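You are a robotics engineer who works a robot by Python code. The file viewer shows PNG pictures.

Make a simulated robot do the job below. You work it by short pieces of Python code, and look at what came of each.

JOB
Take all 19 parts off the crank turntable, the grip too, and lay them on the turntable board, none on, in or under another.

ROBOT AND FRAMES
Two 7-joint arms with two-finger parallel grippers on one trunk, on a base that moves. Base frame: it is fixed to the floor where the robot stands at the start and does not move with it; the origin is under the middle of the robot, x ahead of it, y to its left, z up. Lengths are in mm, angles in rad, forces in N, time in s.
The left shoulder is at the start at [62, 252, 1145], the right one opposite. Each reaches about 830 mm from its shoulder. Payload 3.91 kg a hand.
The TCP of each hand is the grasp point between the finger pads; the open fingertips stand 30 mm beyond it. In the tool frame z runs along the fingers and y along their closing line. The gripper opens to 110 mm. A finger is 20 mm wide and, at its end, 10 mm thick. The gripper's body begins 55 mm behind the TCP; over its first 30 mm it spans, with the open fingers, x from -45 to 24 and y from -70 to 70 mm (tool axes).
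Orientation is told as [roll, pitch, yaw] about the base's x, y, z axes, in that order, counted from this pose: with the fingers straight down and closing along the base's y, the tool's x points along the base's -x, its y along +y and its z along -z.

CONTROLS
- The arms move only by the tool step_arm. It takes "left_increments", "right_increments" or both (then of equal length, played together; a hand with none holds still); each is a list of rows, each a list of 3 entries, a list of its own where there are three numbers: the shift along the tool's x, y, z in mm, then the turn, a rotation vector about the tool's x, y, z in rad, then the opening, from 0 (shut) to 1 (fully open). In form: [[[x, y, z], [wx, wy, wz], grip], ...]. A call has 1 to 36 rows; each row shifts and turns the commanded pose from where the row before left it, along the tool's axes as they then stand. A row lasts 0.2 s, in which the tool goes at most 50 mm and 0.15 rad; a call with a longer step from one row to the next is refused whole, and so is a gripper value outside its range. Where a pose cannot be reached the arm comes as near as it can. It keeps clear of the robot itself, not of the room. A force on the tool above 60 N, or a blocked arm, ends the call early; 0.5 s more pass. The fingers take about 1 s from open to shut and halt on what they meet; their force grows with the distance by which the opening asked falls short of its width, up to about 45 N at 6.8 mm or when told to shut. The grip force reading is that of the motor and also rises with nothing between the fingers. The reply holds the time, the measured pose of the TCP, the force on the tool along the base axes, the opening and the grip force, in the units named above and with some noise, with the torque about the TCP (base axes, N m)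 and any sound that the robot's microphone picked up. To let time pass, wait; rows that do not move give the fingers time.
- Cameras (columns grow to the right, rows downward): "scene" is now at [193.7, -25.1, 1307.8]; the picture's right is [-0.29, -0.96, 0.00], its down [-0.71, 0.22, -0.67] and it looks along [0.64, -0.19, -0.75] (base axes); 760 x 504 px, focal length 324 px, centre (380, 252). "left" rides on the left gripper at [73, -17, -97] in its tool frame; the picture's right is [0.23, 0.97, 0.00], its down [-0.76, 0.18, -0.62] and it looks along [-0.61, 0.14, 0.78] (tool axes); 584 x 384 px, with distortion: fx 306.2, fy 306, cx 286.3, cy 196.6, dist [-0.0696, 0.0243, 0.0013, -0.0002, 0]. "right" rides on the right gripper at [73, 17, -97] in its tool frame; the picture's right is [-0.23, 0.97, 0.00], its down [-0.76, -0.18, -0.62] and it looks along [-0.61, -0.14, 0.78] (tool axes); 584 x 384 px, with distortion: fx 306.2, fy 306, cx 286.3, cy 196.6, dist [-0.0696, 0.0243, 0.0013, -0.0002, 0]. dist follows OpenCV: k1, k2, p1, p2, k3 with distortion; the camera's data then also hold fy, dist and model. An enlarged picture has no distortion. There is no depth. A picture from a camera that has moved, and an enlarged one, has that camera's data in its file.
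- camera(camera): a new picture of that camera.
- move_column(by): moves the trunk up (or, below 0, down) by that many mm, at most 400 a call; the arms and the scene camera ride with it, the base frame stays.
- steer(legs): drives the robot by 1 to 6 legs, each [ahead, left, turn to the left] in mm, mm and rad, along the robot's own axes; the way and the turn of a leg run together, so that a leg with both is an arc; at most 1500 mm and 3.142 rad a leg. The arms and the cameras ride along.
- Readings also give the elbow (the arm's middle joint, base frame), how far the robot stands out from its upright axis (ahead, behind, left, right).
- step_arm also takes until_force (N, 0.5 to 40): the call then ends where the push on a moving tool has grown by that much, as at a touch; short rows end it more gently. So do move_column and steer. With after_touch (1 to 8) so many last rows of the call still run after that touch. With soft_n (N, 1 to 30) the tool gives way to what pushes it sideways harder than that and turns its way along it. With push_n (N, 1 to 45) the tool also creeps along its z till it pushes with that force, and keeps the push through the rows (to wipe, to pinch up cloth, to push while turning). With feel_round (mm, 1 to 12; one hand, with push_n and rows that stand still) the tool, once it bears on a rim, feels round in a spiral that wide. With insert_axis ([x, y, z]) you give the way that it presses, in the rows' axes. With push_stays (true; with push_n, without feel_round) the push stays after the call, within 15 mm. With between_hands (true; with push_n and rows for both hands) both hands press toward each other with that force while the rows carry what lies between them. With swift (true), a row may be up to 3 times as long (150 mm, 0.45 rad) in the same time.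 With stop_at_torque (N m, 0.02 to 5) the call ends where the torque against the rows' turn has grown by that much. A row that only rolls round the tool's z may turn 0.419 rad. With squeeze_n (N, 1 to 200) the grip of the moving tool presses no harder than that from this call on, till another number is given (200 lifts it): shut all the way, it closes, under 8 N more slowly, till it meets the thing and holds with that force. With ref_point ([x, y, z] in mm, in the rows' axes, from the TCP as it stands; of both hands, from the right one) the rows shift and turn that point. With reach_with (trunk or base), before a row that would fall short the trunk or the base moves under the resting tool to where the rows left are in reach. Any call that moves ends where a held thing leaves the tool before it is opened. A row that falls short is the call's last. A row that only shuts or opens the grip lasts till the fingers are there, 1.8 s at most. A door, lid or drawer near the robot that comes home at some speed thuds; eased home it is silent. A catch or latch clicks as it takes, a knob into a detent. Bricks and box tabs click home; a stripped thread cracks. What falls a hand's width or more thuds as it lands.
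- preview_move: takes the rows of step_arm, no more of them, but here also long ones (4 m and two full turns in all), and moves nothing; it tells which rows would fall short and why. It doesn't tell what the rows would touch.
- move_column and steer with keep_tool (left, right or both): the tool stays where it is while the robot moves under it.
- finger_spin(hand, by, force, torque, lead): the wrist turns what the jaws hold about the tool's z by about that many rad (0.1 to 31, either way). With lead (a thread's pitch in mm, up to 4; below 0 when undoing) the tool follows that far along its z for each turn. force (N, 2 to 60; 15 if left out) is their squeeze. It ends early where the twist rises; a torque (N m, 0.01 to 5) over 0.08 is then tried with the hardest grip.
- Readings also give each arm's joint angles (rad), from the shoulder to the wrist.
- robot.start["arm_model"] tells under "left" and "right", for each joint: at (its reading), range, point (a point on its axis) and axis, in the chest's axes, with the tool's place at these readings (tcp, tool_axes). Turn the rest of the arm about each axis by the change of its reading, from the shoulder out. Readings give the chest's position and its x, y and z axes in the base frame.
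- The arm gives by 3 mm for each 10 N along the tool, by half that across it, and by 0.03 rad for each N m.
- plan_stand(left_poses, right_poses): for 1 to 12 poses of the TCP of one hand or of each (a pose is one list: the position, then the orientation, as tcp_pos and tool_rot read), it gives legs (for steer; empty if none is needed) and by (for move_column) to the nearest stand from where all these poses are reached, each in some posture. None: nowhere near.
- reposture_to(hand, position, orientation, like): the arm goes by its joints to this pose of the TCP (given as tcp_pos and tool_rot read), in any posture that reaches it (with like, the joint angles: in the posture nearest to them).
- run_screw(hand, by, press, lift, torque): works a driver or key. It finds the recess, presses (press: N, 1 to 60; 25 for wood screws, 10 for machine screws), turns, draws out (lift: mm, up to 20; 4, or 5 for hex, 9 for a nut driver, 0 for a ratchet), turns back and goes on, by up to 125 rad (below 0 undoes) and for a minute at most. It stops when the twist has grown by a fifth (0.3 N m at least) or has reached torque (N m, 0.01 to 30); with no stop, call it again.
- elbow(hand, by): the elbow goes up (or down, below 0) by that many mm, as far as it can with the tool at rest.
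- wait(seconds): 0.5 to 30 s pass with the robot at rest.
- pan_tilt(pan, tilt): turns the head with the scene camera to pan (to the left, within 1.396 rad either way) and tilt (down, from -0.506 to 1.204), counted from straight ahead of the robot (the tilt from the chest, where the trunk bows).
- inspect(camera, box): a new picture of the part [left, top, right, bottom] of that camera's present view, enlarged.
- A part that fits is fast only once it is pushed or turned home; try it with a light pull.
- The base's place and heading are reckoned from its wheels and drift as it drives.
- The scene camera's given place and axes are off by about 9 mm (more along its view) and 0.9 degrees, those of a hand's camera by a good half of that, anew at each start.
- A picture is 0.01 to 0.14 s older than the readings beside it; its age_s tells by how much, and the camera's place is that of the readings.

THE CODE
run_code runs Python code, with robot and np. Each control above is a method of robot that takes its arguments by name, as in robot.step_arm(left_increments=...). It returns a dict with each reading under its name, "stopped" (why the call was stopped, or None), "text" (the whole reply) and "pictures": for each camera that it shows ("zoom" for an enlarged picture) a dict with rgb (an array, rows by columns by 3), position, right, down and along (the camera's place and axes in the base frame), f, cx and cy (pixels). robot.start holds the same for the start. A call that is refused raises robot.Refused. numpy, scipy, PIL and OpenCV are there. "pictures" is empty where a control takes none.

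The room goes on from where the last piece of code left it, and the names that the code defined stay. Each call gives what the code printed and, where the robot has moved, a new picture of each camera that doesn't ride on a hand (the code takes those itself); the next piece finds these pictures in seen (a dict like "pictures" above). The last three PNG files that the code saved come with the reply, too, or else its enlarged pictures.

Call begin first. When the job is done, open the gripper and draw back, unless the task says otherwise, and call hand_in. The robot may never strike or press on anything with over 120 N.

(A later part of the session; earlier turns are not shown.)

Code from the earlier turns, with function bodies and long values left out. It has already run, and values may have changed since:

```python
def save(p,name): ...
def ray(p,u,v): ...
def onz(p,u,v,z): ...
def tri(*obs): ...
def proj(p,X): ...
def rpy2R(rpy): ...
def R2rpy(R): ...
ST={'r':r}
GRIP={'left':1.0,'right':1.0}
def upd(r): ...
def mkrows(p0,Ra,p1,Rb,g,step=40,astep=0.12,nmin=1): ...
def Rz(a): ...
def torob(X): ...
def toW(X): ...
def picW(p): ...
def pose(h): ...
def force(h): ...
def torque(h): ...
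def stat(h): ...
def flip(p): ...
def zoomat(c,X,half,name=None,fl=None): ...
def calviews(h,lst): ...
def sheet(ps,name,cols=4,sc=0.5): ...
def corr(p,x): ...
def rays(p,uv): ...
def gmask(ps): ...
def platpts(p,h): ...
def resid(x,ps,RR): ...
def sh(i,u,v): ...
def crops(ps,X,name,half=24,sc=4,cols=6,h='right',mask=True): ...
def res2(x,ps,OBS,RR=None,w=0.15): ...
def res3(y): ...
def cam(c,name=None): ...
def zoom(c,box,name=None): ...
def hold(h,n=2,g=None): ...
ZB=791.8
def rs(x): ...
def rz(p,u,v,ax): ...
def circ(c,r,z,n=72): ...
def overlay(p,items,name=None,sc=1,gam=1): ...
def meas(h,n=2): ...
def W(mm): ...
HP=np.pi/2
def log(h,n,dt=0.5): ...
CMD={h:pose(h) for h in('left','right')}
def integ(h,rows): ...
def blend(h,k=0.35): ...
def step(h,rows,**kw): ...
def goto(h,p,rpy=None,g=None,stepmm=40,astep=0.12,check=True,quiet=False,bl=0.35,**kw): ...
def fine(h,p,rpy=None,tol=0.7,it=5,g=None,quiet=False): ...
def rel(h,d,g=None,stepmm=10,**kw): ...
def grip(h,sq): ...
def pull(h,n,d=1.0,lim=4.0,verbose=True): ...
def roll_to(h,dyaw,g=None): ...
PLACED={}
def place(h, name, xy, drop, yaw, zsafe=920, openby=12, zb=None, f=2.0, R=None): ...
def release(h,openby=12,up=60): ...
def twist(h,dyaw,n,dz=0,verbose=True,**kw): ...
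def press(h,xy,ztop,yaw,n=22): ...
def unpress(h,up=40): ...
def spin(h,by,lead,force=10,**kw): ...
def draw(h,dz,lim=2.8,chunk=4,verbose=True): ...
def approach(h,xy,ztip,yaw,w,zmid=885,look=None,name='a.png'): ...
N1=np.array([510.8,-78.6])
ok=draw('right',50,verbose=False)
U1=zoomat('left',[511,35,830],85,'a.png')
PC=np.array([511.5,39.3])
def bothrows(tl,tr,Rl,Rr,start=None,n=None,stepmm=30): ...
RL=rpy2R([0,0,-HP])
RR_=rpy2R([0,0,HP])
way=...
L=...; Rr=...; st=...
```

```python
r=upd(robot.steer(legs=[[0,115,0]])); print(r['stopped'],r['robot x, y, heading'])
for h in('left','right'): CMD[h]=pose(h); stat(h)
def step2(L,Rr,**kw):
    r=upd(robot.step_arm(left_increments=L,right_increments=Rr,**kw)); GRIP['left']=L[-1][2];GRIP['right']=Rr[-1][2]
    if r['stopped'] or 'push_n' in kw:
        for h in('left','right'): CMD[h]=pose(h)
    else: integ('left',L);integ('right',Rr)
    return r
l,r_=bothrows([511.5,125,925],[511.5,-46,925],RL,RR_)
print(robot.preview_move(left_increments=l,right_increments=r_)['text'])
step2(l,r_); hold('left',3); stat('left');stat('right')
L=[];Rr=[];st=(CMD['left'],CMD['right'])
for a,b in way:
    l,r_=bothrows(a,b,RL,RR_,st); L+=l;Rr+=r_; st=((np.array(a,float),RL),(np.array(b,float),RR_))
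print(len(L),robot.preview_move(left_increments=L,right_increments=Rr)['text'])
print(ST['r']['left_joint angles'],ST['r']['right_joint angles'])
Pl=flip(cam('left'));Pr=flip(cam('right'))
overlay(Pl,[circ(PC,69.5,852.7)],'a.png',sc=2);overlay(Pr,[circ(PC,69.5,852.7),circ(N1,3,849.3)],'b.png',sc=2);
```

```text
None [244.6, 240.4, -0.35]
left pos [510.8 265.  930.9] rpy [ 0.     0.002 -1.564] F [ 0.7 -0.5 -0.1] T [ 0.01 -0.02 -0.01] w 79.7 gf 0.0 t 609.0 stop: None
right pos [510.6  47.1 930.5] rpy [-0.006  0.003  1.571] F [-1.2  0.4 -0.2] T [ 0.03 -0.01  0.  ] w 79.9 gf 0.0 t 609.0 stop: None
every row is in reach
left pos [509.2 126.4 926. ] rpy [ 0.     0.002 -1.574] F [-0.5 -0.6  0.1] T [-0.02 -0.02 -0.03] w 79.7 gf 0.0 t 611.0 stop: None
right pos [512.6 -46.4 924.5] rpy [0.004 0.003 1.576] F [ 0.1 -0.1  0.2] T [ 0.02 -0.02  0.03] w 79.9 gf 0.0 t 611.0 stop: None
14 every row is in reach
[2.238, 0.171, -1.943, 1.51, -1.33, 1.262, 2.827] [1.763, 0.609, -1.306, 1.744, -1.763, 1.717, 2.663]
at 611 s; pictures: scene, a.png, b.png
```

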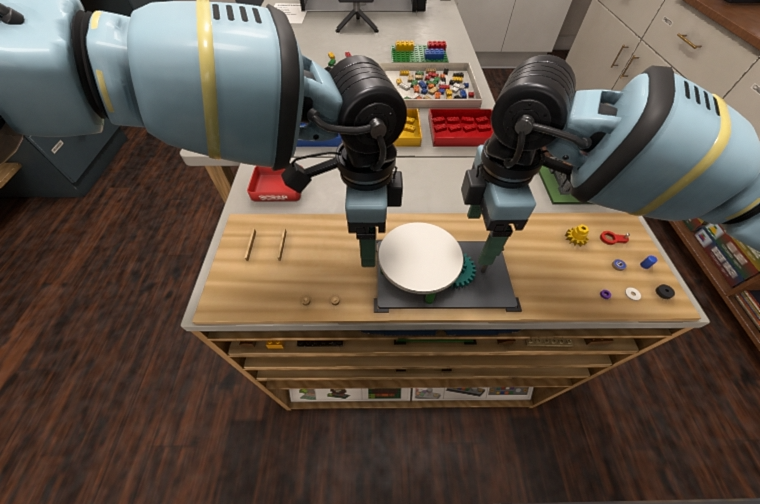

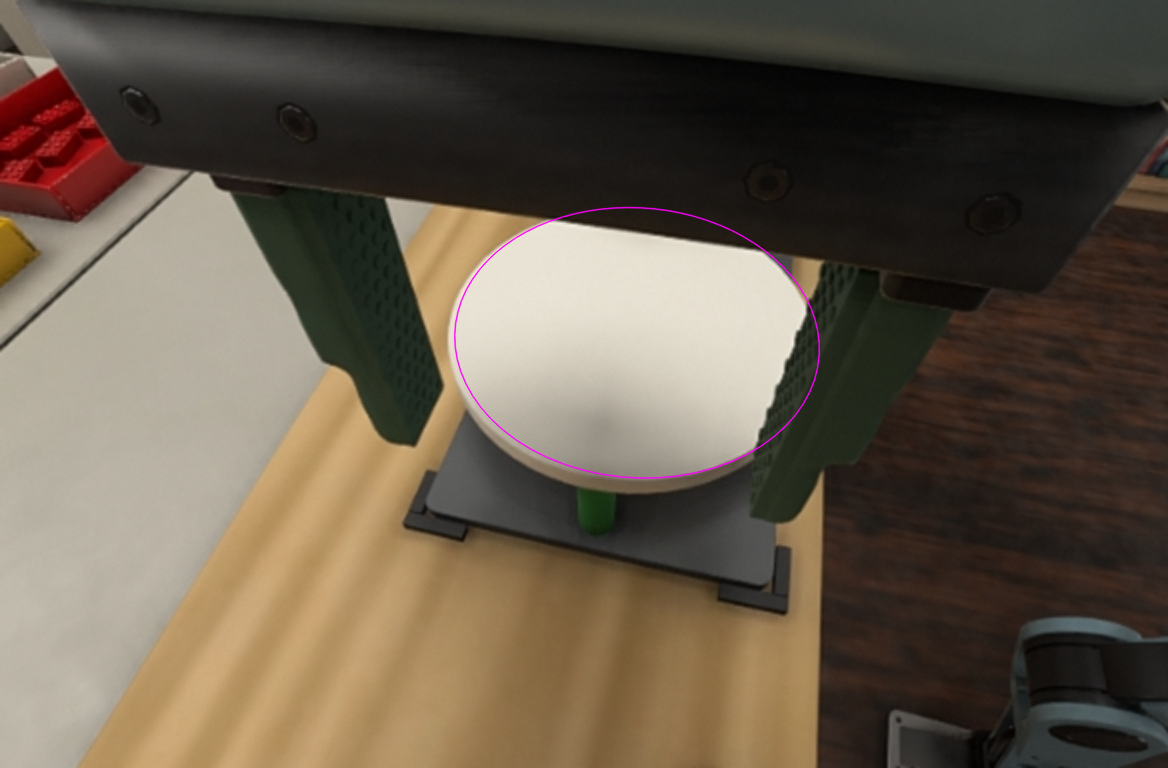

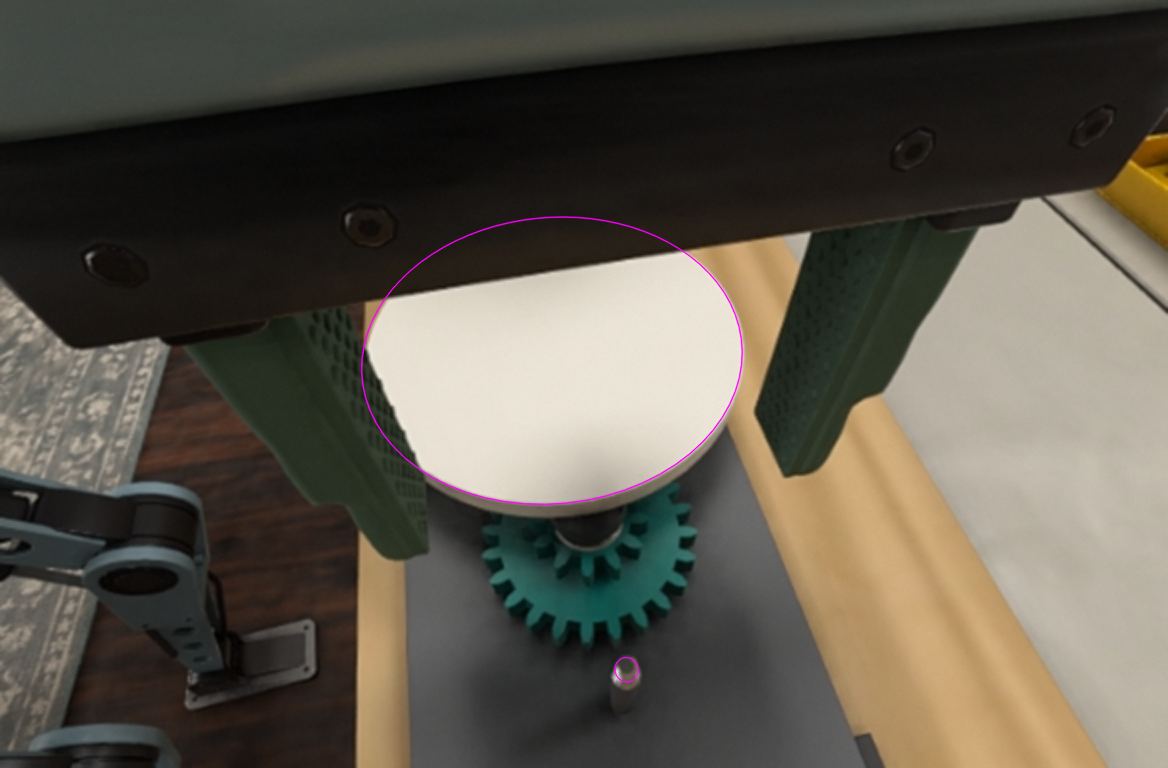

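```python
print(onz(Pl,404/2,522/2,796),onz(Pl,789/2,607/2,796),onz(Pl,596/2,520/2,800))
PC=np.array([512.0,39.5])
l,r_=bothrows([512,114,880],[512,-35,880],RL,RR_,stepmm=10)
step2(l,r_,until_force=4); stat('left');stat('right')
fine('left',[512,112,875],RL); fine('right',[512,-33,875],RR_)
rel('left',[0,-9,0],stepmm=0.7,until_force=2); stat('left')
rel('right',[0,9,0],stepmm=0.7,until_force=2); stat('right')
zoomat('left',[512,90,848],70,'a.png');zoomat('right',[512,-10,848],70,'b.png');
```

```text
[588.058 117.946 796.   ] [435.639 117.457 796.   ] [512.717 101.006 800.   ]
left pos [512.6 114.3 881.1] rpy [-0.003  0.004 -1.572] F [-0.4 -0.   0.2] T [-0.02  0.    0.03] w 79.7 gf 0.1 t 613.2 stop: None
right pos [512.7 -34.5 880.4] rpy [0.006 0.003 1.576] F [ 0.   0.  -0.4] T [-0.01  0.02  0.  ] w 79.9 gf 0.1 t 613.2 stop: None
left pos [512.1 112.  875.4] rpy [ 0.001  0.002 -1.573] F [-0.5 -0.2  0. ] T [-0.05  0.05  0.01] w 79.7 gf 0.1 t 617.9 stop: None
right pos [512.9 -32.7 874.6] rpy [-0.    -0.003  1.57 ] F [ 1.1 -0.  -0.2] T [-0.02  0.02 -0.01] w 79.9 gf 0.0 t 622.8 stop: None
left pos [512.2 107.9 875.6] rpy [ 0.001  0.002 -1.573] F [1.1 1.  0.2] T [ 0.01 -0.01 -0.04] w 79.7 gf 0.8 t 625.5 stop: stopped in row 11 (left hand): the force on the tool changed by as much as was asked; the commanded pose now lies on the row's line, as far along as the tool got
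right pos [513.2 -27.3 875.9] rpy [-0.    -0.003  1.57 ] F [ 0.2 -1.   0.2] T [-0.   -0.02  0.  ] w 79.9 gf 0.4 t 628.0 stop: stopped in row 10 (right hand): the force on the tool changed by as much as was asked; the commanded pose now lies on the row's line, as far along as the tool got
at 628 s; pictures: scene, a.png, b.png
```

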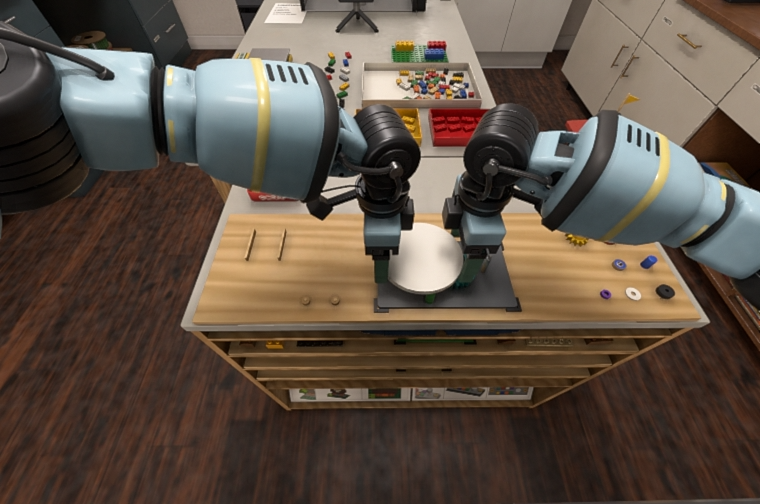

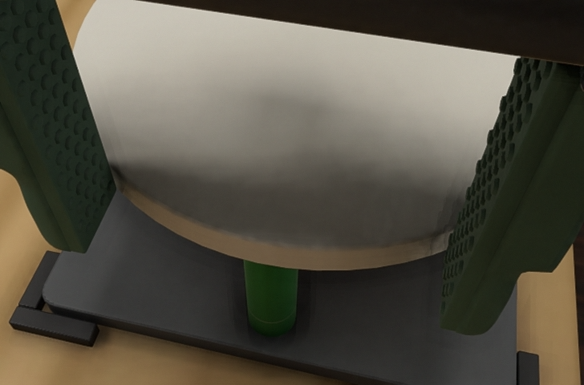

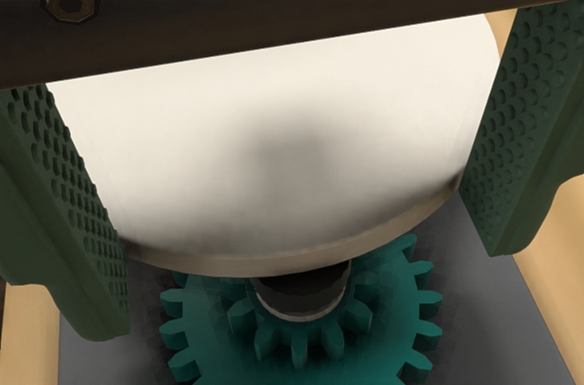

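```python
def carry(d,stepmm=5,still=2,n_=12,**kw):
    d=np.array(d,float); n=max(1,int(np.ceil(np.linalg.norm(d)/stepmm)))
    (pl_,Rl),(pr_,Rr)=pose('left'),pose('right')
    L=[[(Rl.T@d/n).tolist(),[0,0,0],GRIP['left']]]*n+[[[0,0,0],[0,0,0],GRIP['left']]]*still
    Rw=[[(Rr.T@d/n).tolist(),[0,0,0],GRIP['right']]]*n+[[[0,0,0],[0,0,0],GRIP['right']]]*still
    r=step2(L,Rw,push_n=n_,between_hands=True,ref_point=(Rr.T@(pl_-pr_)/2).tolist(),**kw)
    stat('left');stat('right');print('sum F',(force('left')+force('right')).round(1)); return r
r=carry([0,0,0],still=8)
print([l for l in r['text'].split('\n') if not l.startswith(('left_','right_','chest','head','stands','robot x','trunk','stops so'))])
r=carry([0,0,3],stepmm=1,still=3)
zoomat('left',[512,90,848],70,'a.png');zoomat('right',[512,-10,848],70,'b.png');
```

```text
left pos [512.9 106.4 874.2] rpy [-0.002  0.019 -1.576] F [-0.7 12.   1.2] T [ 0.29  0.03 -0.14] w 79.8 gf 0.5 t 629.9 stop: None
right pos [512.8 -27.2 877. ] rpy [0.002 0.01  1.569] F [ -1.2 -11.6   1.6] T [-0.3   0.01  0.19] w 80.3 gf 1.4 t 629.9 stop: None
sum F [-1.9  0.4  2.8]
['time: 629.9', "left joints allow a turn about the tool's z of: [5.76, -0.175]", "right joints allow a turn about the tool's z of: [0.349, -5.585]"]
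left pos [512.4 106.4 877. ] rpy [-0.001  0.019 -1.573] F [ 0.6 12.3 -0.4] T [ 0.27  0.01 -0.13] w 79.8 gf 1.2 t 631.3 stop: None
right pos [513.4 -27.2 876.9] rpy [0.002 0.013 1.572] F [ -1.4 -12.3  -0.8] T [-0.3   0.01  0.22] w 80.3 gf 2.0 t 631.3 stop: None
sum F [-0.7 -0.1 -1.2]
at 631 s; pictures: scene, a.png, b.png
```

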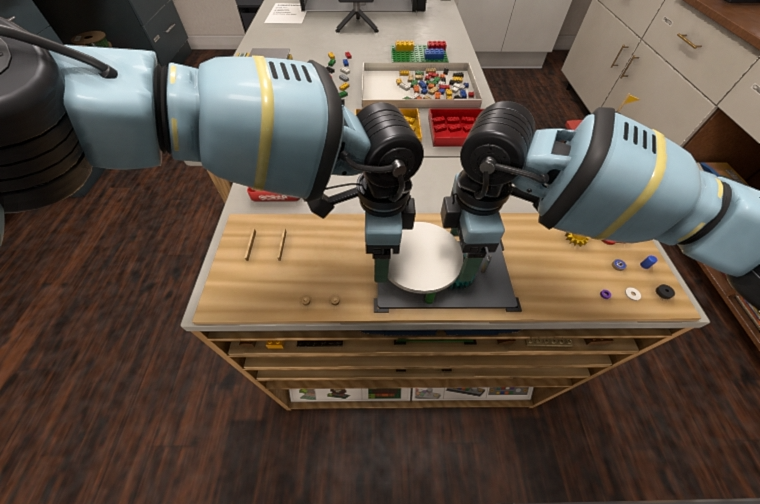

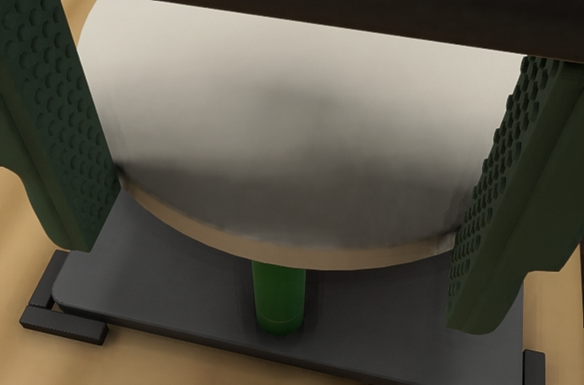

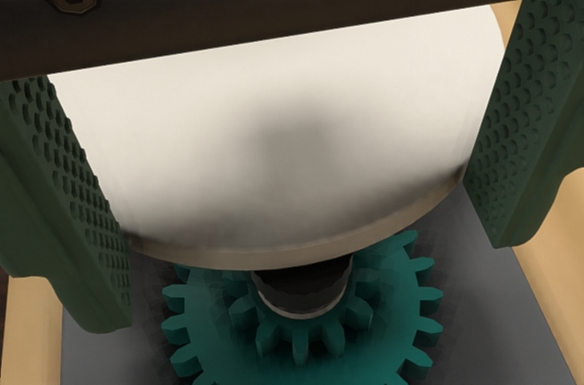

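```python
for i in range(3):
    r=carry([0,0,4],stepmm=1.3,still=3)
    if r['stopped'] or (force('left')+force('right'))[2]<-4.5: break
zoomat('left',[512,70,830],80,'a.png');zoomat('right',[512,-10,838],70,'b.png');zoomat('scene',[500,39,830],100,'c.png');
```

```text
left pos [513.4 105.6 880.2] rpy [-0.001  0.019 -1.574] F [ 0.  10.7 -1.2] T [ 0.3  -0.05 -0.14] w 79.8 gf 1.5 t 632.9 stop: None
right pos [512.9 -26.9 881.4] rpy [0.002 0.011 1.572] F [ -1.  -10.5  -0.7] T [-0.27 -0.    0.22] w 80.6 gf 2.1 t 632.9 stop: None
sum F [-0.9  0.2 -1.9]
left pos [514.3 106.4 884.6] rpy [-0.001  0.019 -1.577] F [ 0.7 11.9 -0.6] T [ 0.27  0.01 -0.14] w 79.8 gf 1.0 t 634.6 stop: None
right pos [513.2 -27.  886. ] rpy [0.002 0.013 1.571] F [ -1.  -13.3  -0.8] T [-0.3  -0.    0.19] w 80.6 gf 1.7 t 634.6 stop: None
sum F [-0.3 -1.4 -1.4]
left pos [514.  105.5 889.6] rpy [ 0.     0.019 -1.574] F [ 0.6 11.5  0. ] T [ 0.28 -0.01 -0.17] w 79.8 gf 0.7 t 636.2 stop: None
right pos [513.3 -27.9 889.4] rpy [0.002 0.013 1.572] F [ -0.7 -11.4  -0.6] T [-0.3   0.01  0.22] w 80.6 gf 2.4 t 636.2 stop: None
sum F [-0.1  0.1 -0.6]
at 636 s; pictures: scene, a.png, b.png, c.png
```

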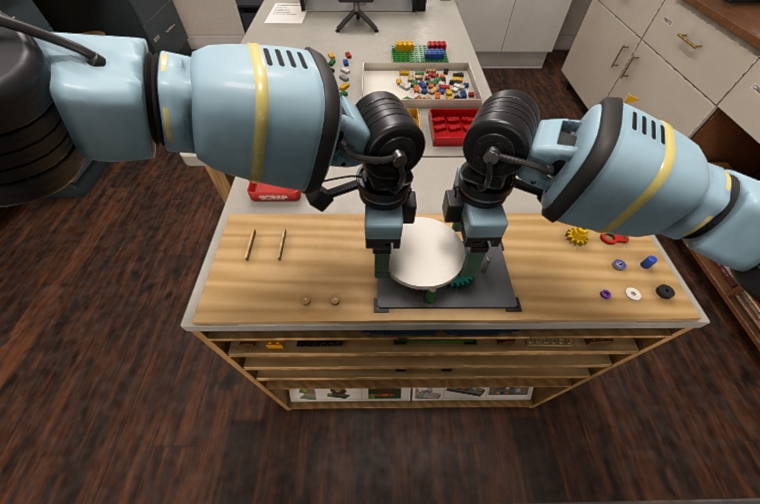

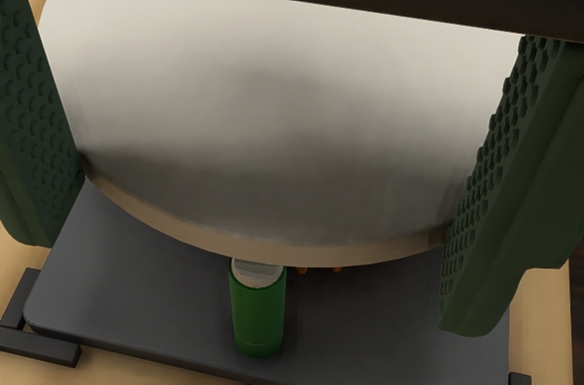

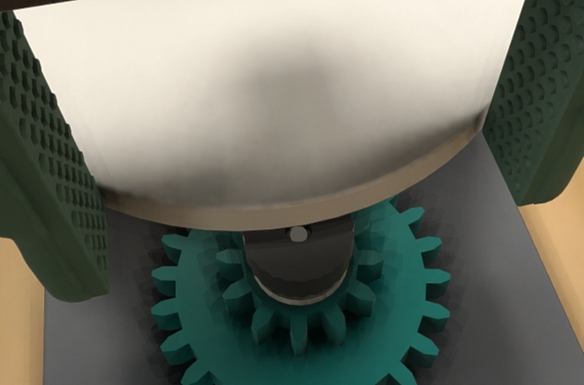

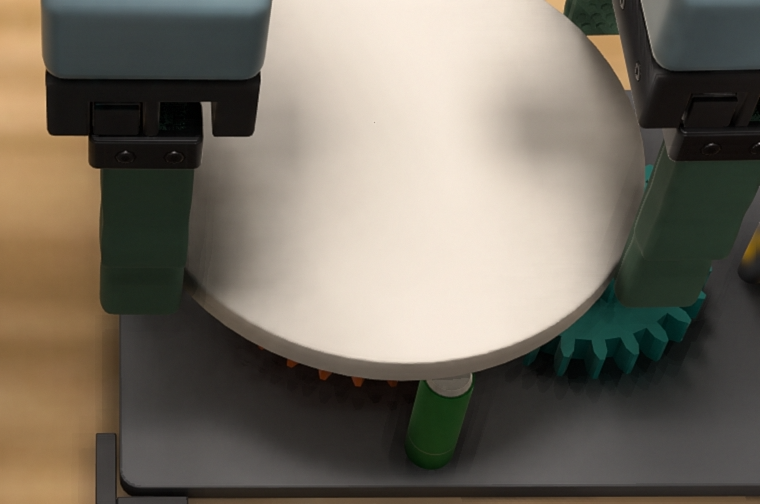

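```python
r=carry([0,0,30],stepmm=4,still=2)
def mid(): return (pose('left')[0]+pose('right')[0])/2
if not r['stopped']:
    m=mid(); r=carry([565-m[0],204-m[1],0],stepmm=10,still=3)
print(mid())
zoomat('right',[565,150,850],90,'a.png');zoomat('left',[565,250,850],90,'b.png');zoomat('scene',[512,39,830],90,'c.png');
```

```text
left pos [513.7 106.6 918.3] rpy [-0.002  0.019 -1.572] F [ 1.2 12.2 -1.1] T [ 0.31  0.02 -0.11] w 79.8 gf 1.5 t 638.4 stop: None
right pos [513.2 -26.5 919.8] rpy [0.002 0.013 1.572] F [ -1.  -11.9  -0.8] T [-0.29 -0.01  0.24] w 80.6 gf 1.9 t 638.4 stop: None
sum F [ 0.2  0.3 -1.9]
left pos [565.  270.6 916.2] rpy [-0.001  0.016 -1.573] F [-0.  11.7 -1. ] T [ 0.27 -0.08 -0.08] w 80.2 gf 2.6 t 642.8 stop: None
right pos [566.4 136.9 921.2] rpy [0.004 0.011 1.571] F [ -1.5 -12.2  -0.5] T [-0.33  0.14  0.22] w 80.3 gf 2.0 t 642.8 stop: None
sum F [-1.5 -0.5 -1.5]
[565.672 203.772 918.7  ]
at 643 s; pictures: scene, a.png, b.png, c.png
```

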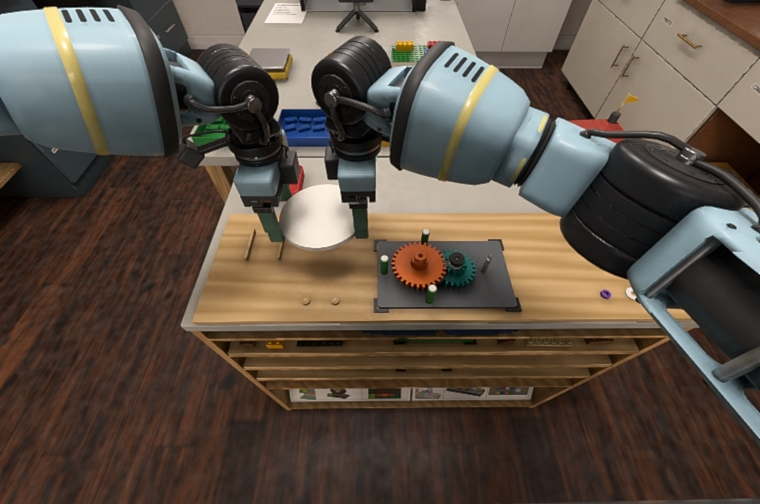

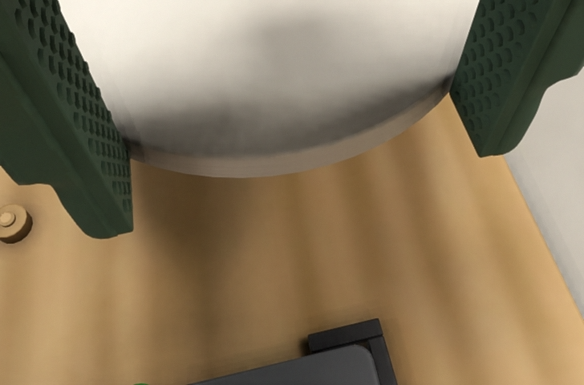

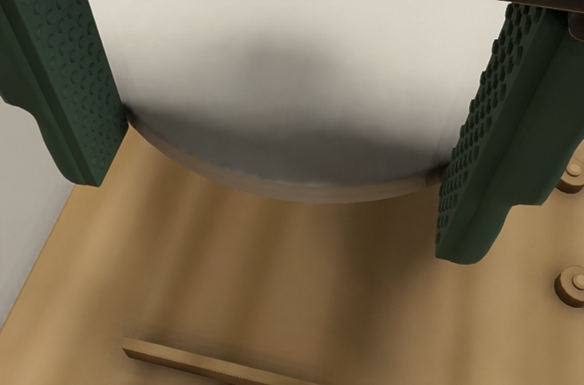

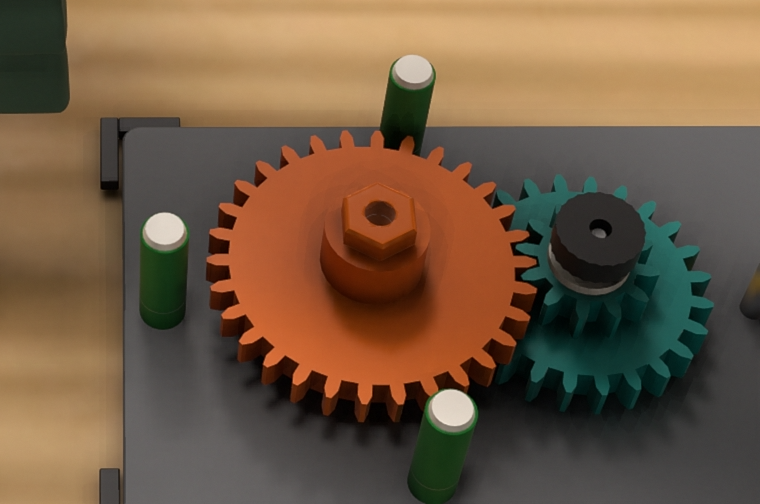

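```python
def carry2(dl,dr,stepmm=5,still=3,n_=12):
    dl=np.array(dl,float);dr=np.array(dr,float); n=max(1,int(np.ceil(max(np.linalg.norm(dl),np.linalg.norm(dr))/stepmm)))
    (pl_,Rl),(pr_,Rr)=pose('left'),pose('right')
    L=[[(Rl.T@dl/n).tolist(),[0,0,0],GRIP['left']]]*n+[[[0,0,0],[0,0,0],GRIP['left']]]*still
    Rw=[[(Rr.T@dr/n).tolist(),[0,0,0],GRIP['right']]]*n+[[[0,0,0],[0,0,0],GRIP['right']]]*still
    r=step2(L,Rw,push_n=n_,between_hands=True,ref_point=(Rr.T@(pl_-pr_)/2).tolist())
    stat('left');stat('right');print('sum F',(force('left')+force('right')).round(1)); return r
r=carry2([0,0,-58],[0,0,-61],stepmm=6)
zl=zoomat('left',[565,275,810],90);zr=zoomat('right',[565,130,810],90)
def foot(h):
    p,R=pose(h); w=ST['r'][h+'_gripper_width']/2; out=[]
    for s in(1,-1):
        c=np.array([p+R@[a,s*b,30] for a,b in[(10,w),(10,w+12),(-10,w+12),(-10,w),(10,w)]]); c[:,2]=ZB; out.append(c)
    return out
items=[circ(mid(),69.5,ZB)]+foot('left')+foot('right')
overlay(zl,items,'a.png');overlay(zr,items,'b.png');
```

```text
left pos [566.  269.7 857.4] rpy [ 0.     0.019 -1.572] F [ 0.2 12.  -1.1] T [ 0.28  0.01 -0.15] w 80.1 gf 2.9 t 645.8 stop: None
right pos [566.2 136.8 860.5] rpy [0.003 0.012 1.569] F [  0.2 -12.   -1.2] T [-0.25  0.02  0.13] w 80.3 gf 2.8 t 645.8 stop: None
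sum F [ 0.4  0.  -2.3]
at 646 s; pictures: scene, a.png, b.png
```

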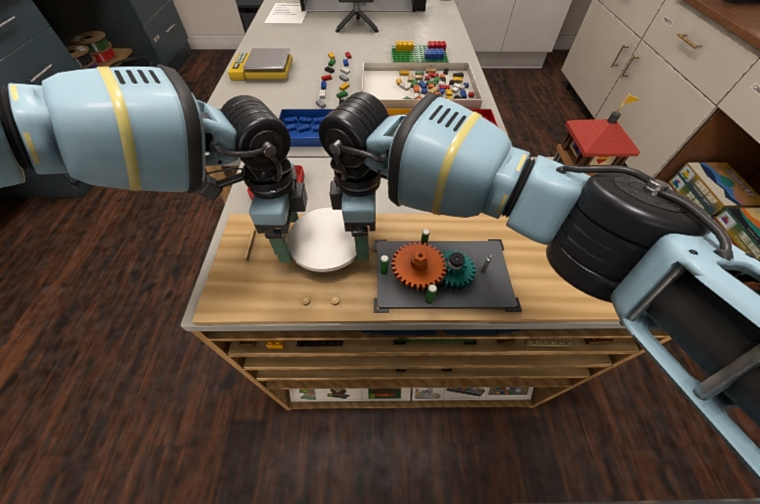

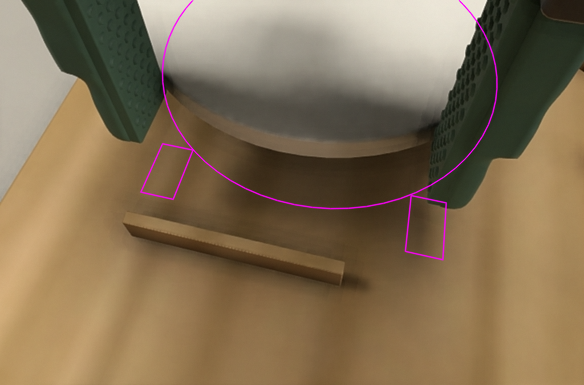

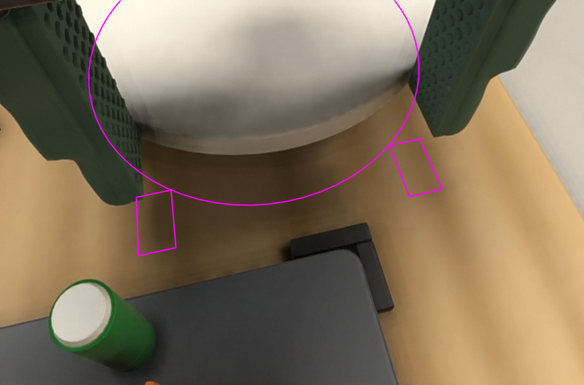

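```python
r=carry2([0,0,-29],[0,0,-31],stepmm=3)
for i in range(8):
    fl,fr=force('left')[2],force('right')[2]
    if r['stopped'] or (fl>0.9 and fr>0.9): break
    r=carry2([0,0,-1.5*(fl<1.5)],[0,0,-1.5*(fr<1.5)],stepmm=0.8)
zoomat('left',[565,255,795],70,'a.png');zoomat('right',[565,150,795],70,'b.png');
```

```text
left pos [565.3 269.5 828.4] rpy [-0.002  0.019 -1.57 ] F [ 1.6 12.6 -0.1] T [ 0.29 -0.02 -0.02] w 80.2 gf 3.2 t 648.8 stop: None
right pos [565.7 137.8 830.7] rpy [0.003 0.012 1.571] F [ -1.3 -13.   -0.3] T [-0.34  0.    0.18] w 80.4 gf 3.0 t 648.8 stop: None
sum F [ 0.3 -0.4 -0.4]
left pos [565.9 270.2 828. ] rpy [-0.002  0.019 -1.571] F [ 0.3 12.1 -0.5] T [ 0.26 -0.02 -0.06] w 80.2 gf 3.5 t 650.0 stop: None
right pos [566.8 137.4 828.5] rpy [0.003 0.012 1.569] F [ -0.8 -11.9   0.1] T [-0.31  0.04  0.13] w 80.4 gf 2.5 t 650.0 stop: None
sum F [-0.5  0.2 -0.4]
left pos [565.3 269.8 825.5] rpy [-0.002  0.019 -1.57 ] F [ 1.1 11.8 -0.5] T [ 0.3  -0.01 -0.02] w 80.2 gf 2.8 t 651.2 stop: None
right pos [565.7 137.7 827.6] rpy [0.003 0.012 1.571] F [ -1.6 -12.2   0.1] T [-0.27  0.01  0.15] w 80.4 gf 2.7 t 651.2 stop: None
sum F [-0.5 -0.4 -0.4]
left pos [565.2 270.4 824.5] rpy [-0.002  0.019 -1.57 ] F [ 1.5 12.3 -0.3] T [ 0.28  0.02 -0.02] w 80.2 gf 3.1 t 652.4 stop: None
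right pos [566.4 138.  825.8] rpy [0.003 0.012 1.571] F [ -1.4 -12.3  -0.5] T [-0.32  0.    0.17] w 80.4 gf 2.9 t 652.4 stop: None
sum F [ 0.1  0.  -0.8]
left pos [564.9 270.4 822.5] rpy [-0.002  0.019 -1.57 ] F [ 0.7 12.6 -0.2] T [ 0.28  0.   -0.04] w 80.2 gf 3.1 t 653.6 stop: None
right pos [567.1 138.  825.8] rpy [0.003 0.012 1.571] F [ -1.5 -11.7   0.4] T [-0.29  0.02  0.18] w 80.4 gf 3.0 t 653.6 stop: None
sum F [-0.8  0.9  0.2]
left pos [565.3 270.1 822.3] rpy [-0.004  0.019 -1.571] F [ 1.  11.5  1.4] T [ 0.27  0.08 -0.08] w 80.2 gf 3.2 t 654.8 stop: None
right pos [567.3 136.6 823.7] rpy [0.003 0.012 1.569] F [ -0.4 -10.7   0.4] T [-0.31  0.04  0.13] w 80.4 gf 2.5 t 654.8 stop: None
sum F [0.6 0.9 1.8]
left pos [565.3 270.1 822.2] rpy [-0.001  0.018 -1.57 ] F [ 1.1 13.2  5. ] T [ 0.23  0.02 -0.04] w 80.2 gf 3.1 t 656.0 stop: None
right pos [567.3 136.6 823.7] rpy [0.003 0.012 1.569] F [ -0.1 -13.2   3.6] T [-0.31  0.04  0.12] w 80.4 gf 3.4 t 656.0 stop: None
sum F [ 1.1 -0.   8.6]
at 656 s; pictures: scene, a.png, b.png
```

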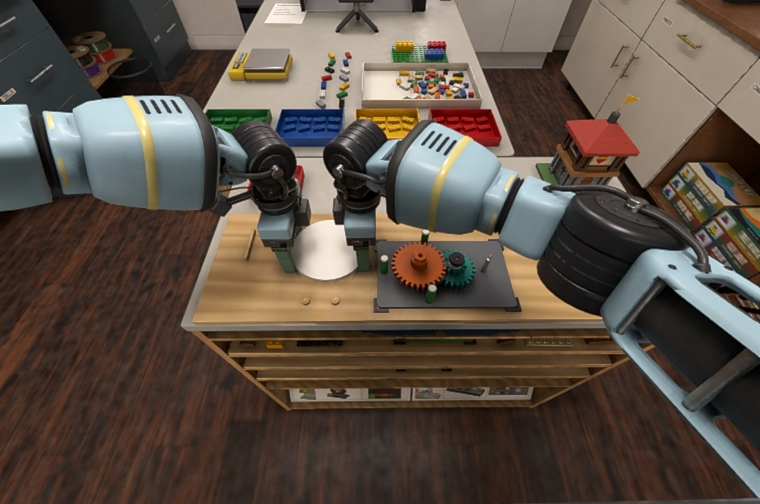

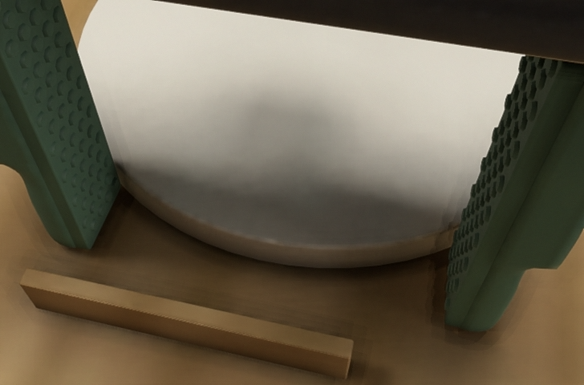

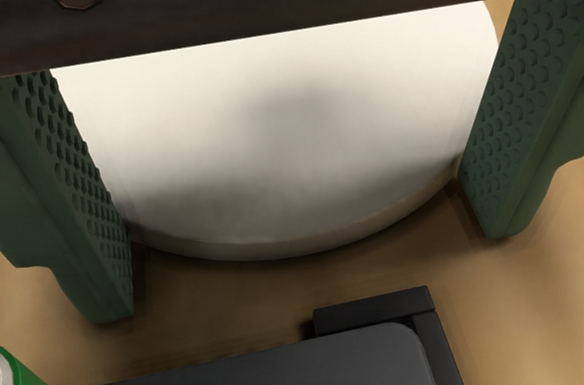

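```python
def rel2(dl,dr,n,gl=None,gr=None,**kw):
    Rl,Rr=CMD['left'][1],CMD['right'][1]
    return step2([[(Rl.T@np.array(dl,float)/n).tolist(),[0,0,0],GRIP['left'] if gl is None else gl]]*n,[[(Rr.T@np.array(dr,float)/n).tolist(),[0,0,0],GRIP['right'] if gr is None else gr]]*n,**kw)
rel2([0,3.5,0.7],[0,-3.5,0.7],4); rel2([0,0,0],[0,0,0],4,W(94),W(94)); stat('left');stat('right')
rel2([0,0,20],[0,0,20],5); stat('left');stat('right')
rel2([0,0,100],[0,0,100],5)
for h in('left','right'): CMD[h]=pose(h)
PLACED['platter']=np.array([566,204.])
goto('left',[480,330,980],[0,0,-HP],quiet=True)
goto('right',[511,-24,930],[0,0,HP],g=W(50),quiet=True); hold('right',3)
T1=flip(cam('right')); overlay(T1,[circ([511,-24],12.5,841),circ(PC,15,844.5)],'a.png',sc=2);
```

```text
left pos [565.6 267.1 822.8] rpy [ 0.001  0.005 -1.574] F [-0.2 -0.8  0.4] T [0. 0. 0.] w 94.3 gf 0.1 t 658.2 stop: None
right pos [564.2 139.2 823.9] rpy [ 0.    -0.007  1.569] F [ 0.4  0.1 -0.1] T [ 0.    0.   -0.01] w 93.6 gf 0.0 t 658.2 stop: None
left pos [565.5 267.  840.9] rpy [ 0.001  0.005 -1.572] F [0.2 0.6 0.6] T [-0.02  0.    0.  ] w 94.3 gf 0.1 t 659.6 stop: None
right pos [564.9 138.3 843.3] rpy [ 0.    -0.007  1.569] F [0.1 1.3 0. ] T [0.02 0.02 0.02] w 93.6 gf 0.1 t 659.6 stop: None
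at 665 s; pictures: scene, a.png
```

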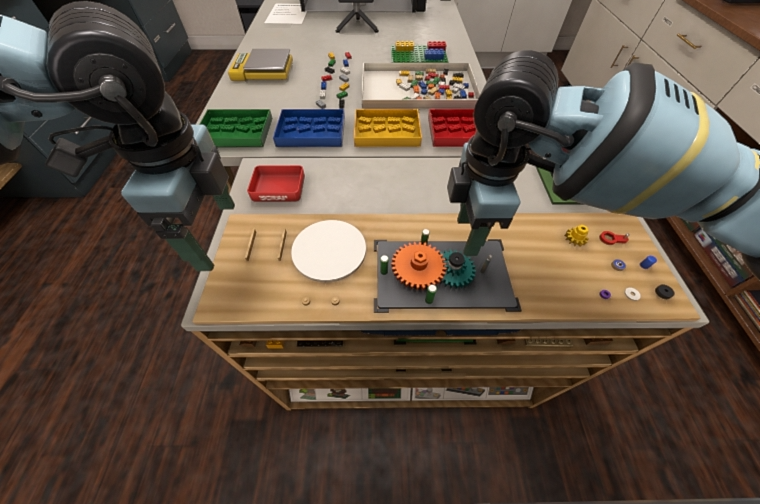

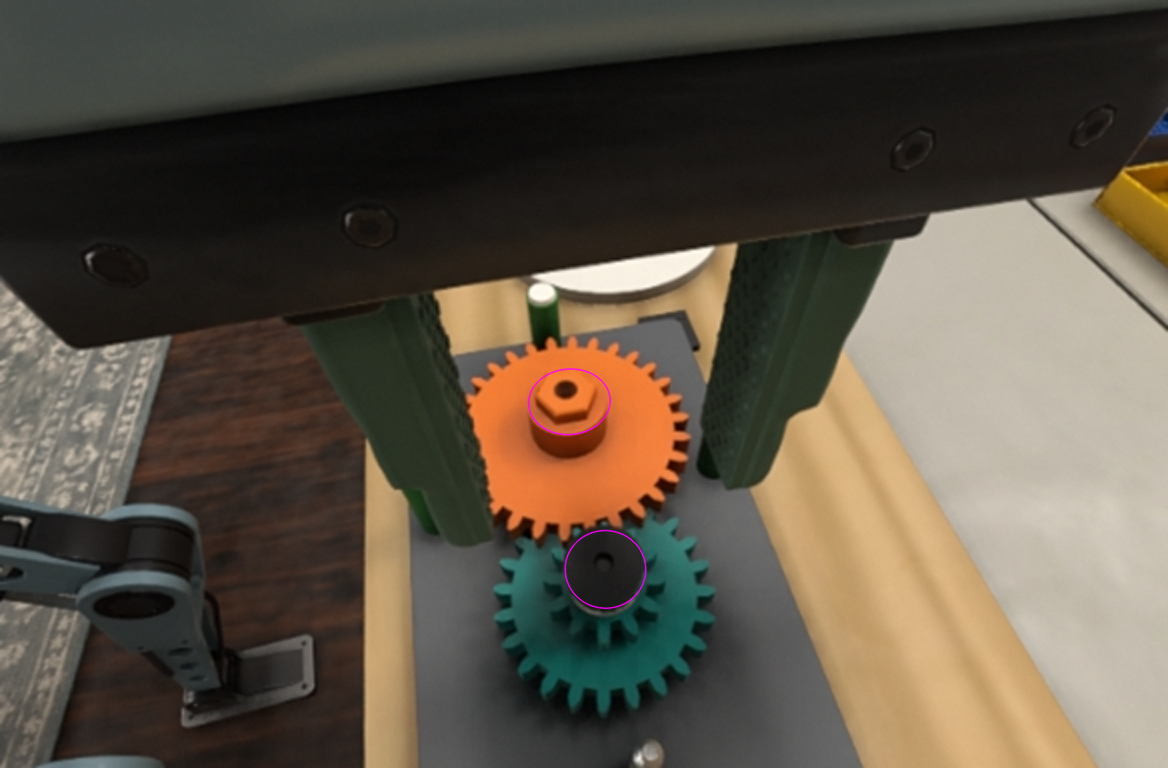

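```python
goto('right',[511,-15,905],[0,0,HP],g=W(70),quiet=True); hold('right',3)
V1=zoomat('right',[511,5,842],60,'a.png')
roll_to('right',np.pi); goto('right',[511,15,905],[0,0,-HP],quiet=True); hold('right',3)
V2=zoomat('right',[511,5,842],60,'b.png')
V3=zoomat('scene',[512,39,830],90,'c.png')
```

```text
at 670 s; pictures: scene, a.png, b.png, c.png
```

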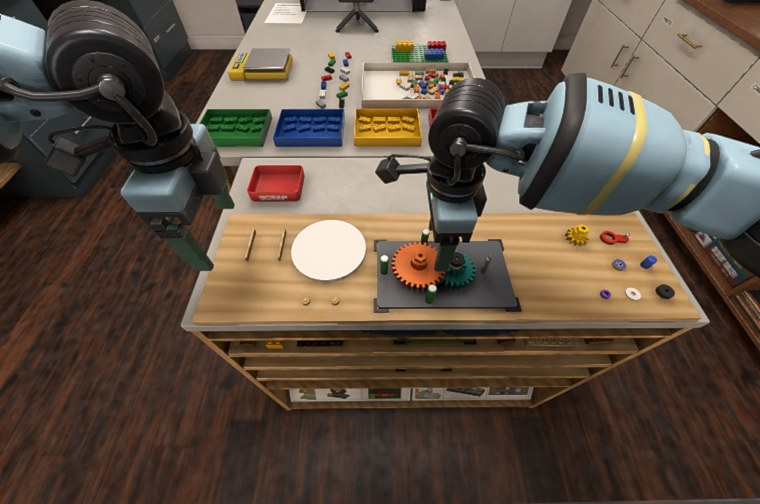

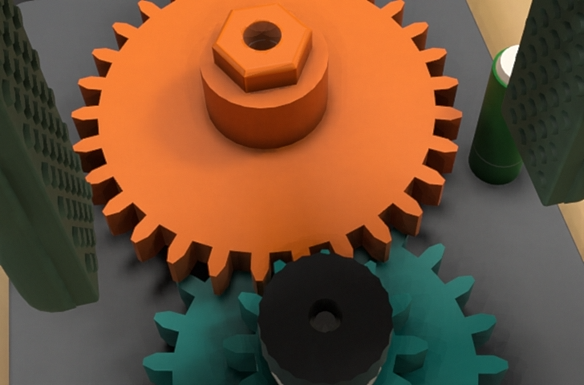

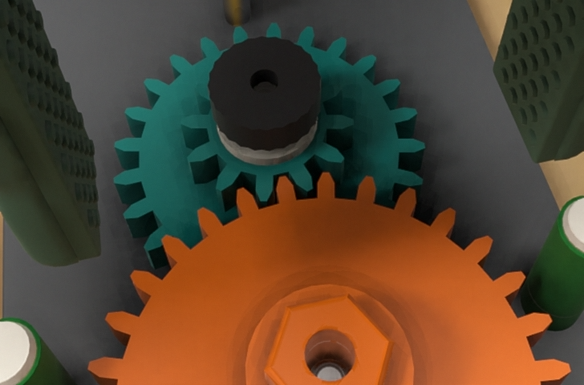

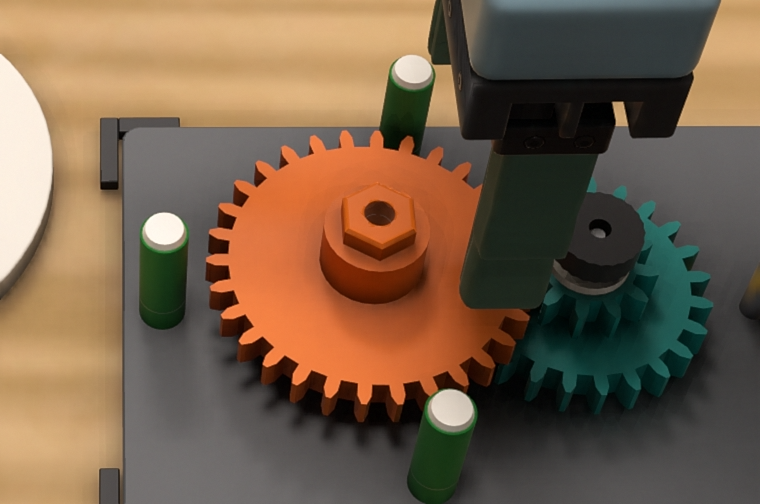

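```python
X2,e=tri((V1,325,315),(V2,264,80)); print(X2,e)
X3,e=tri((V1,262,36),(V2,330,352)); print(X3,e)
for u,v in [(163,229),(412,70),(451,409)]: print(onz(V3,u,v,843.5))
print(onz(V3,379,212,X3[2]),onz(V3,600,228,X2[2]))
N2=X2[:2].copy(); N3=X3[:2].copy()
approach('right',N2,X2[2]-7.5,-HP-0.8,35)
grip('right',200)
twist('right',0.9,6,stop_at_torque=0.7)
zoomat('right',[*N2,838],40,'a.png');
```

```text
[511.464 -22.83  842.155] [0.2, 0.2]
[511.672  40.656 849.438] [0.2, 0.2]
[512.059 101.56  843.5  ]
[569.078  25.364 843.5  ]
[453.285  26.606 843.5  ]
[513.088  41.01  849.438] [511.933 -22.598 842.155]
right pos [512.4 -22.8 865.5] rpy [ 0.004 -0.001 -2.375] F [ 0.9  0.3 -0.7] T [0.01 0.04 0.02] w 35.3 gf 0.0 t 682.5 stop: None
right pos [512.4 -22.9 865.4] rpy [ 0.002  0.    -2.365] F [ 0.8 -0.7  0.3] T [-0.01  0.02 -0.02] w 23.9 gf 45.0 t 683.8 stop: None
right pos [512.4 -23.  865.4] rpy [ 0.    -0.001 -2.229] F [-1.2 -0.2  2.4] T [ 0.01  0.04 -0.25] w 23.9 gf 44.7 t 684.5 stop: None
right pos [512.4 -22.9 865.5] rpy [ 0.002 -0.001 -2.079] F [ 1.1 -1.8  2.3] T [-0.01 -0.01 -0.17] w 23.9 gf 45.0 t 685.2 stop: None
right pos [512.4 -22.9 865.5] rpy [ 0.002 -0.001 -1.917] F [ 2.6 -1.   3.4] T [-0.05 -0.01 -0.07] w 23.9 gf 45.4 t 685.9 stop: None
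right pos [512.5 -22.8 865.5] rpy [-0.002 -0.001 -1.766] F [-1.2 -0.4  2.5] T [-0.01 -0.11 -0.03] w 23.9 gf 44.7 t 686.6 stop: None
right pos [512.3 -22.9 865.5] rpy [ 0.002 -0.001 -1.621] F [0.5 0.1 3.5] T [0.01 0.   0.01] w 23.9 gf 44.3 t 687.3 stop: None
right pos [512.3 -22.9 865.6] rpy [ 0.002 -0.002 -1.464] F [2.6 0.3 2.8] T [-0.01 -0.04  0.02] w 23.9 gf 44.7 t 688.0 stop: None
at 688 s; pictures: scene, a.png
```

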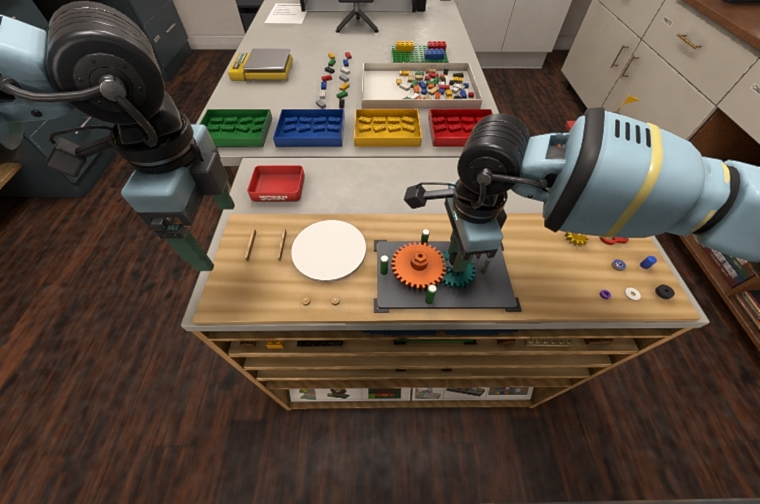

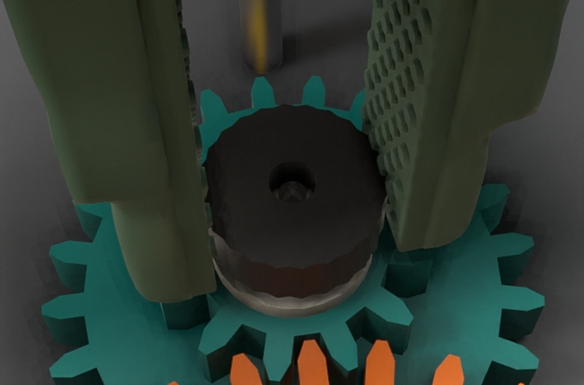

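```python
hold('right',4,g=W(34)); CMD['right']=pose('right')
fine('right',[512,-22.8,865.5],[0,0,-2.3])
r=spin('right',-31,-1.05)
zoomat('right',[*N2,840],40,'a.png');
```

```text
right pos [511.3 -22.8 865.8] rpy [-0.001  0.003 -2.296] F [ 0.6 -0.4  0.3] T [-0.02 -0.04 -0.01] w 33.7 gf 0.1 t 691.6 stop: None
['time: 763.5', 'fingers rolled: -18.675', 'strokes: 7']
right pos [510.7 -24.1 868.1] rpy [0.005 0.002 0.677] F [0.  0.2 0.1] T [ 0.   -0.03  0.05] w 38.7 gf 0.1 t 763.5 stop: None
at 764 s; pictures: scene, a.png
```

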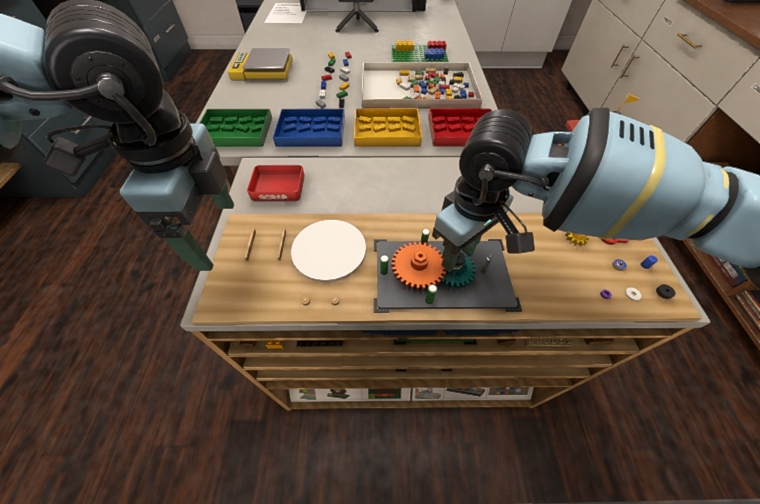

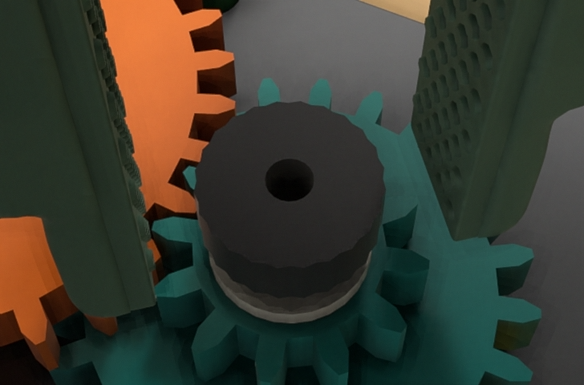

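```python
roll_to('right',-2.98)
fine('right',[511.6,-23,869],[0,0,-2.3])
r=spin('right',-18,-1.05)
zoomat('right',[*N2,845],40,'a.png');
```

```text
right pos [511.9 -23.1 869.2] rpy [-0.002 -0.009 -2.298] F [0.8 0.5 0.8] T [0.01 0.   0.01] w 38.7 gf 0.1 t 769.5 stop: None
['time: 790.0', 'fingers rolled: -6.109', 'strokes: 3', 'stopped: it has come off its thread and is still held']
right pos [511.1 -23.6 875.7] rpy [-0.004  0.01   0.671] F [0.9 0.5 0.7] T [-0.01 -0.    0.  ] w 24.8 gf 11.9 t 790.0 stop: it has come off its thread and is still held
at 790 s; pictures: scene, a.png
```

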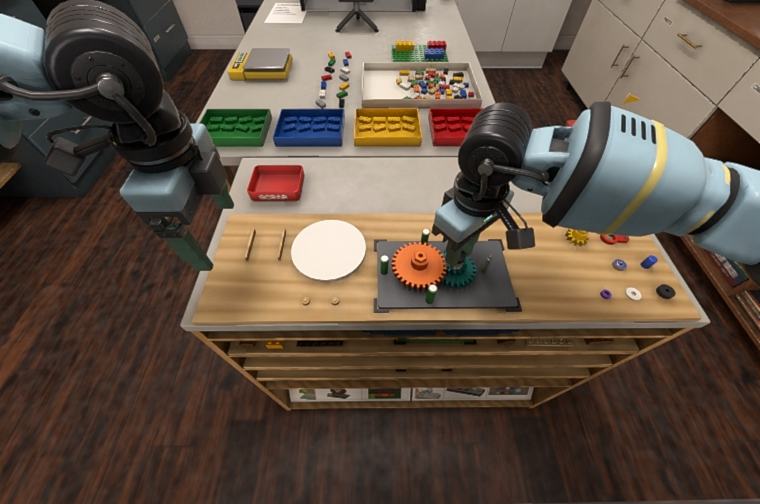

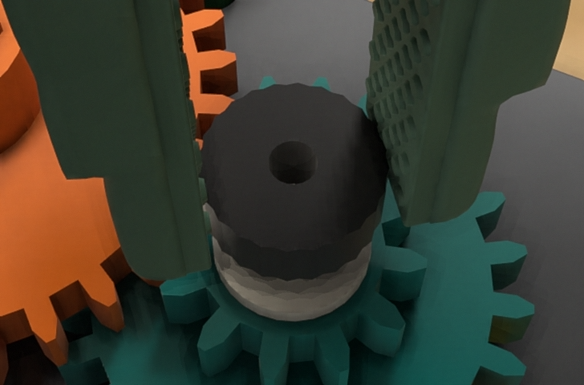

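```python
GRIP['right']=0.
rel('right',[0,0,12],stepmm=2,until_force=3,squeeze_n=15); stat('right')
r=place('right','nut2',[525,-285],36,-HP,zsafe=915)
zoomat('right',[525,-285,800],45,'a.png');
```

```text
right pos [511.  -24.  888.3] rpy [-0.004  0.01   0.671] F [ 0.1 -0.7 -0.2] T [0.03 0.01 0.  ] w 24.8 gf 11.6 t 791.5 stop: None
right pos [ 525.4 -284.2  827.5] rpy [ 0.004 -0.001 -1.572] F [0.1 0.3 0.2] T [0.01 0.01 0.  ] w 24.4 gf 14.0 t 801.0 stop: stopped in row 10 (right hand): the force on the tool changed by as much as was asked; the commanded pose now lies on the row's line, as far along as the tool got
expected touch at 827.8
at 801 s; pictures: scene, a.png
```

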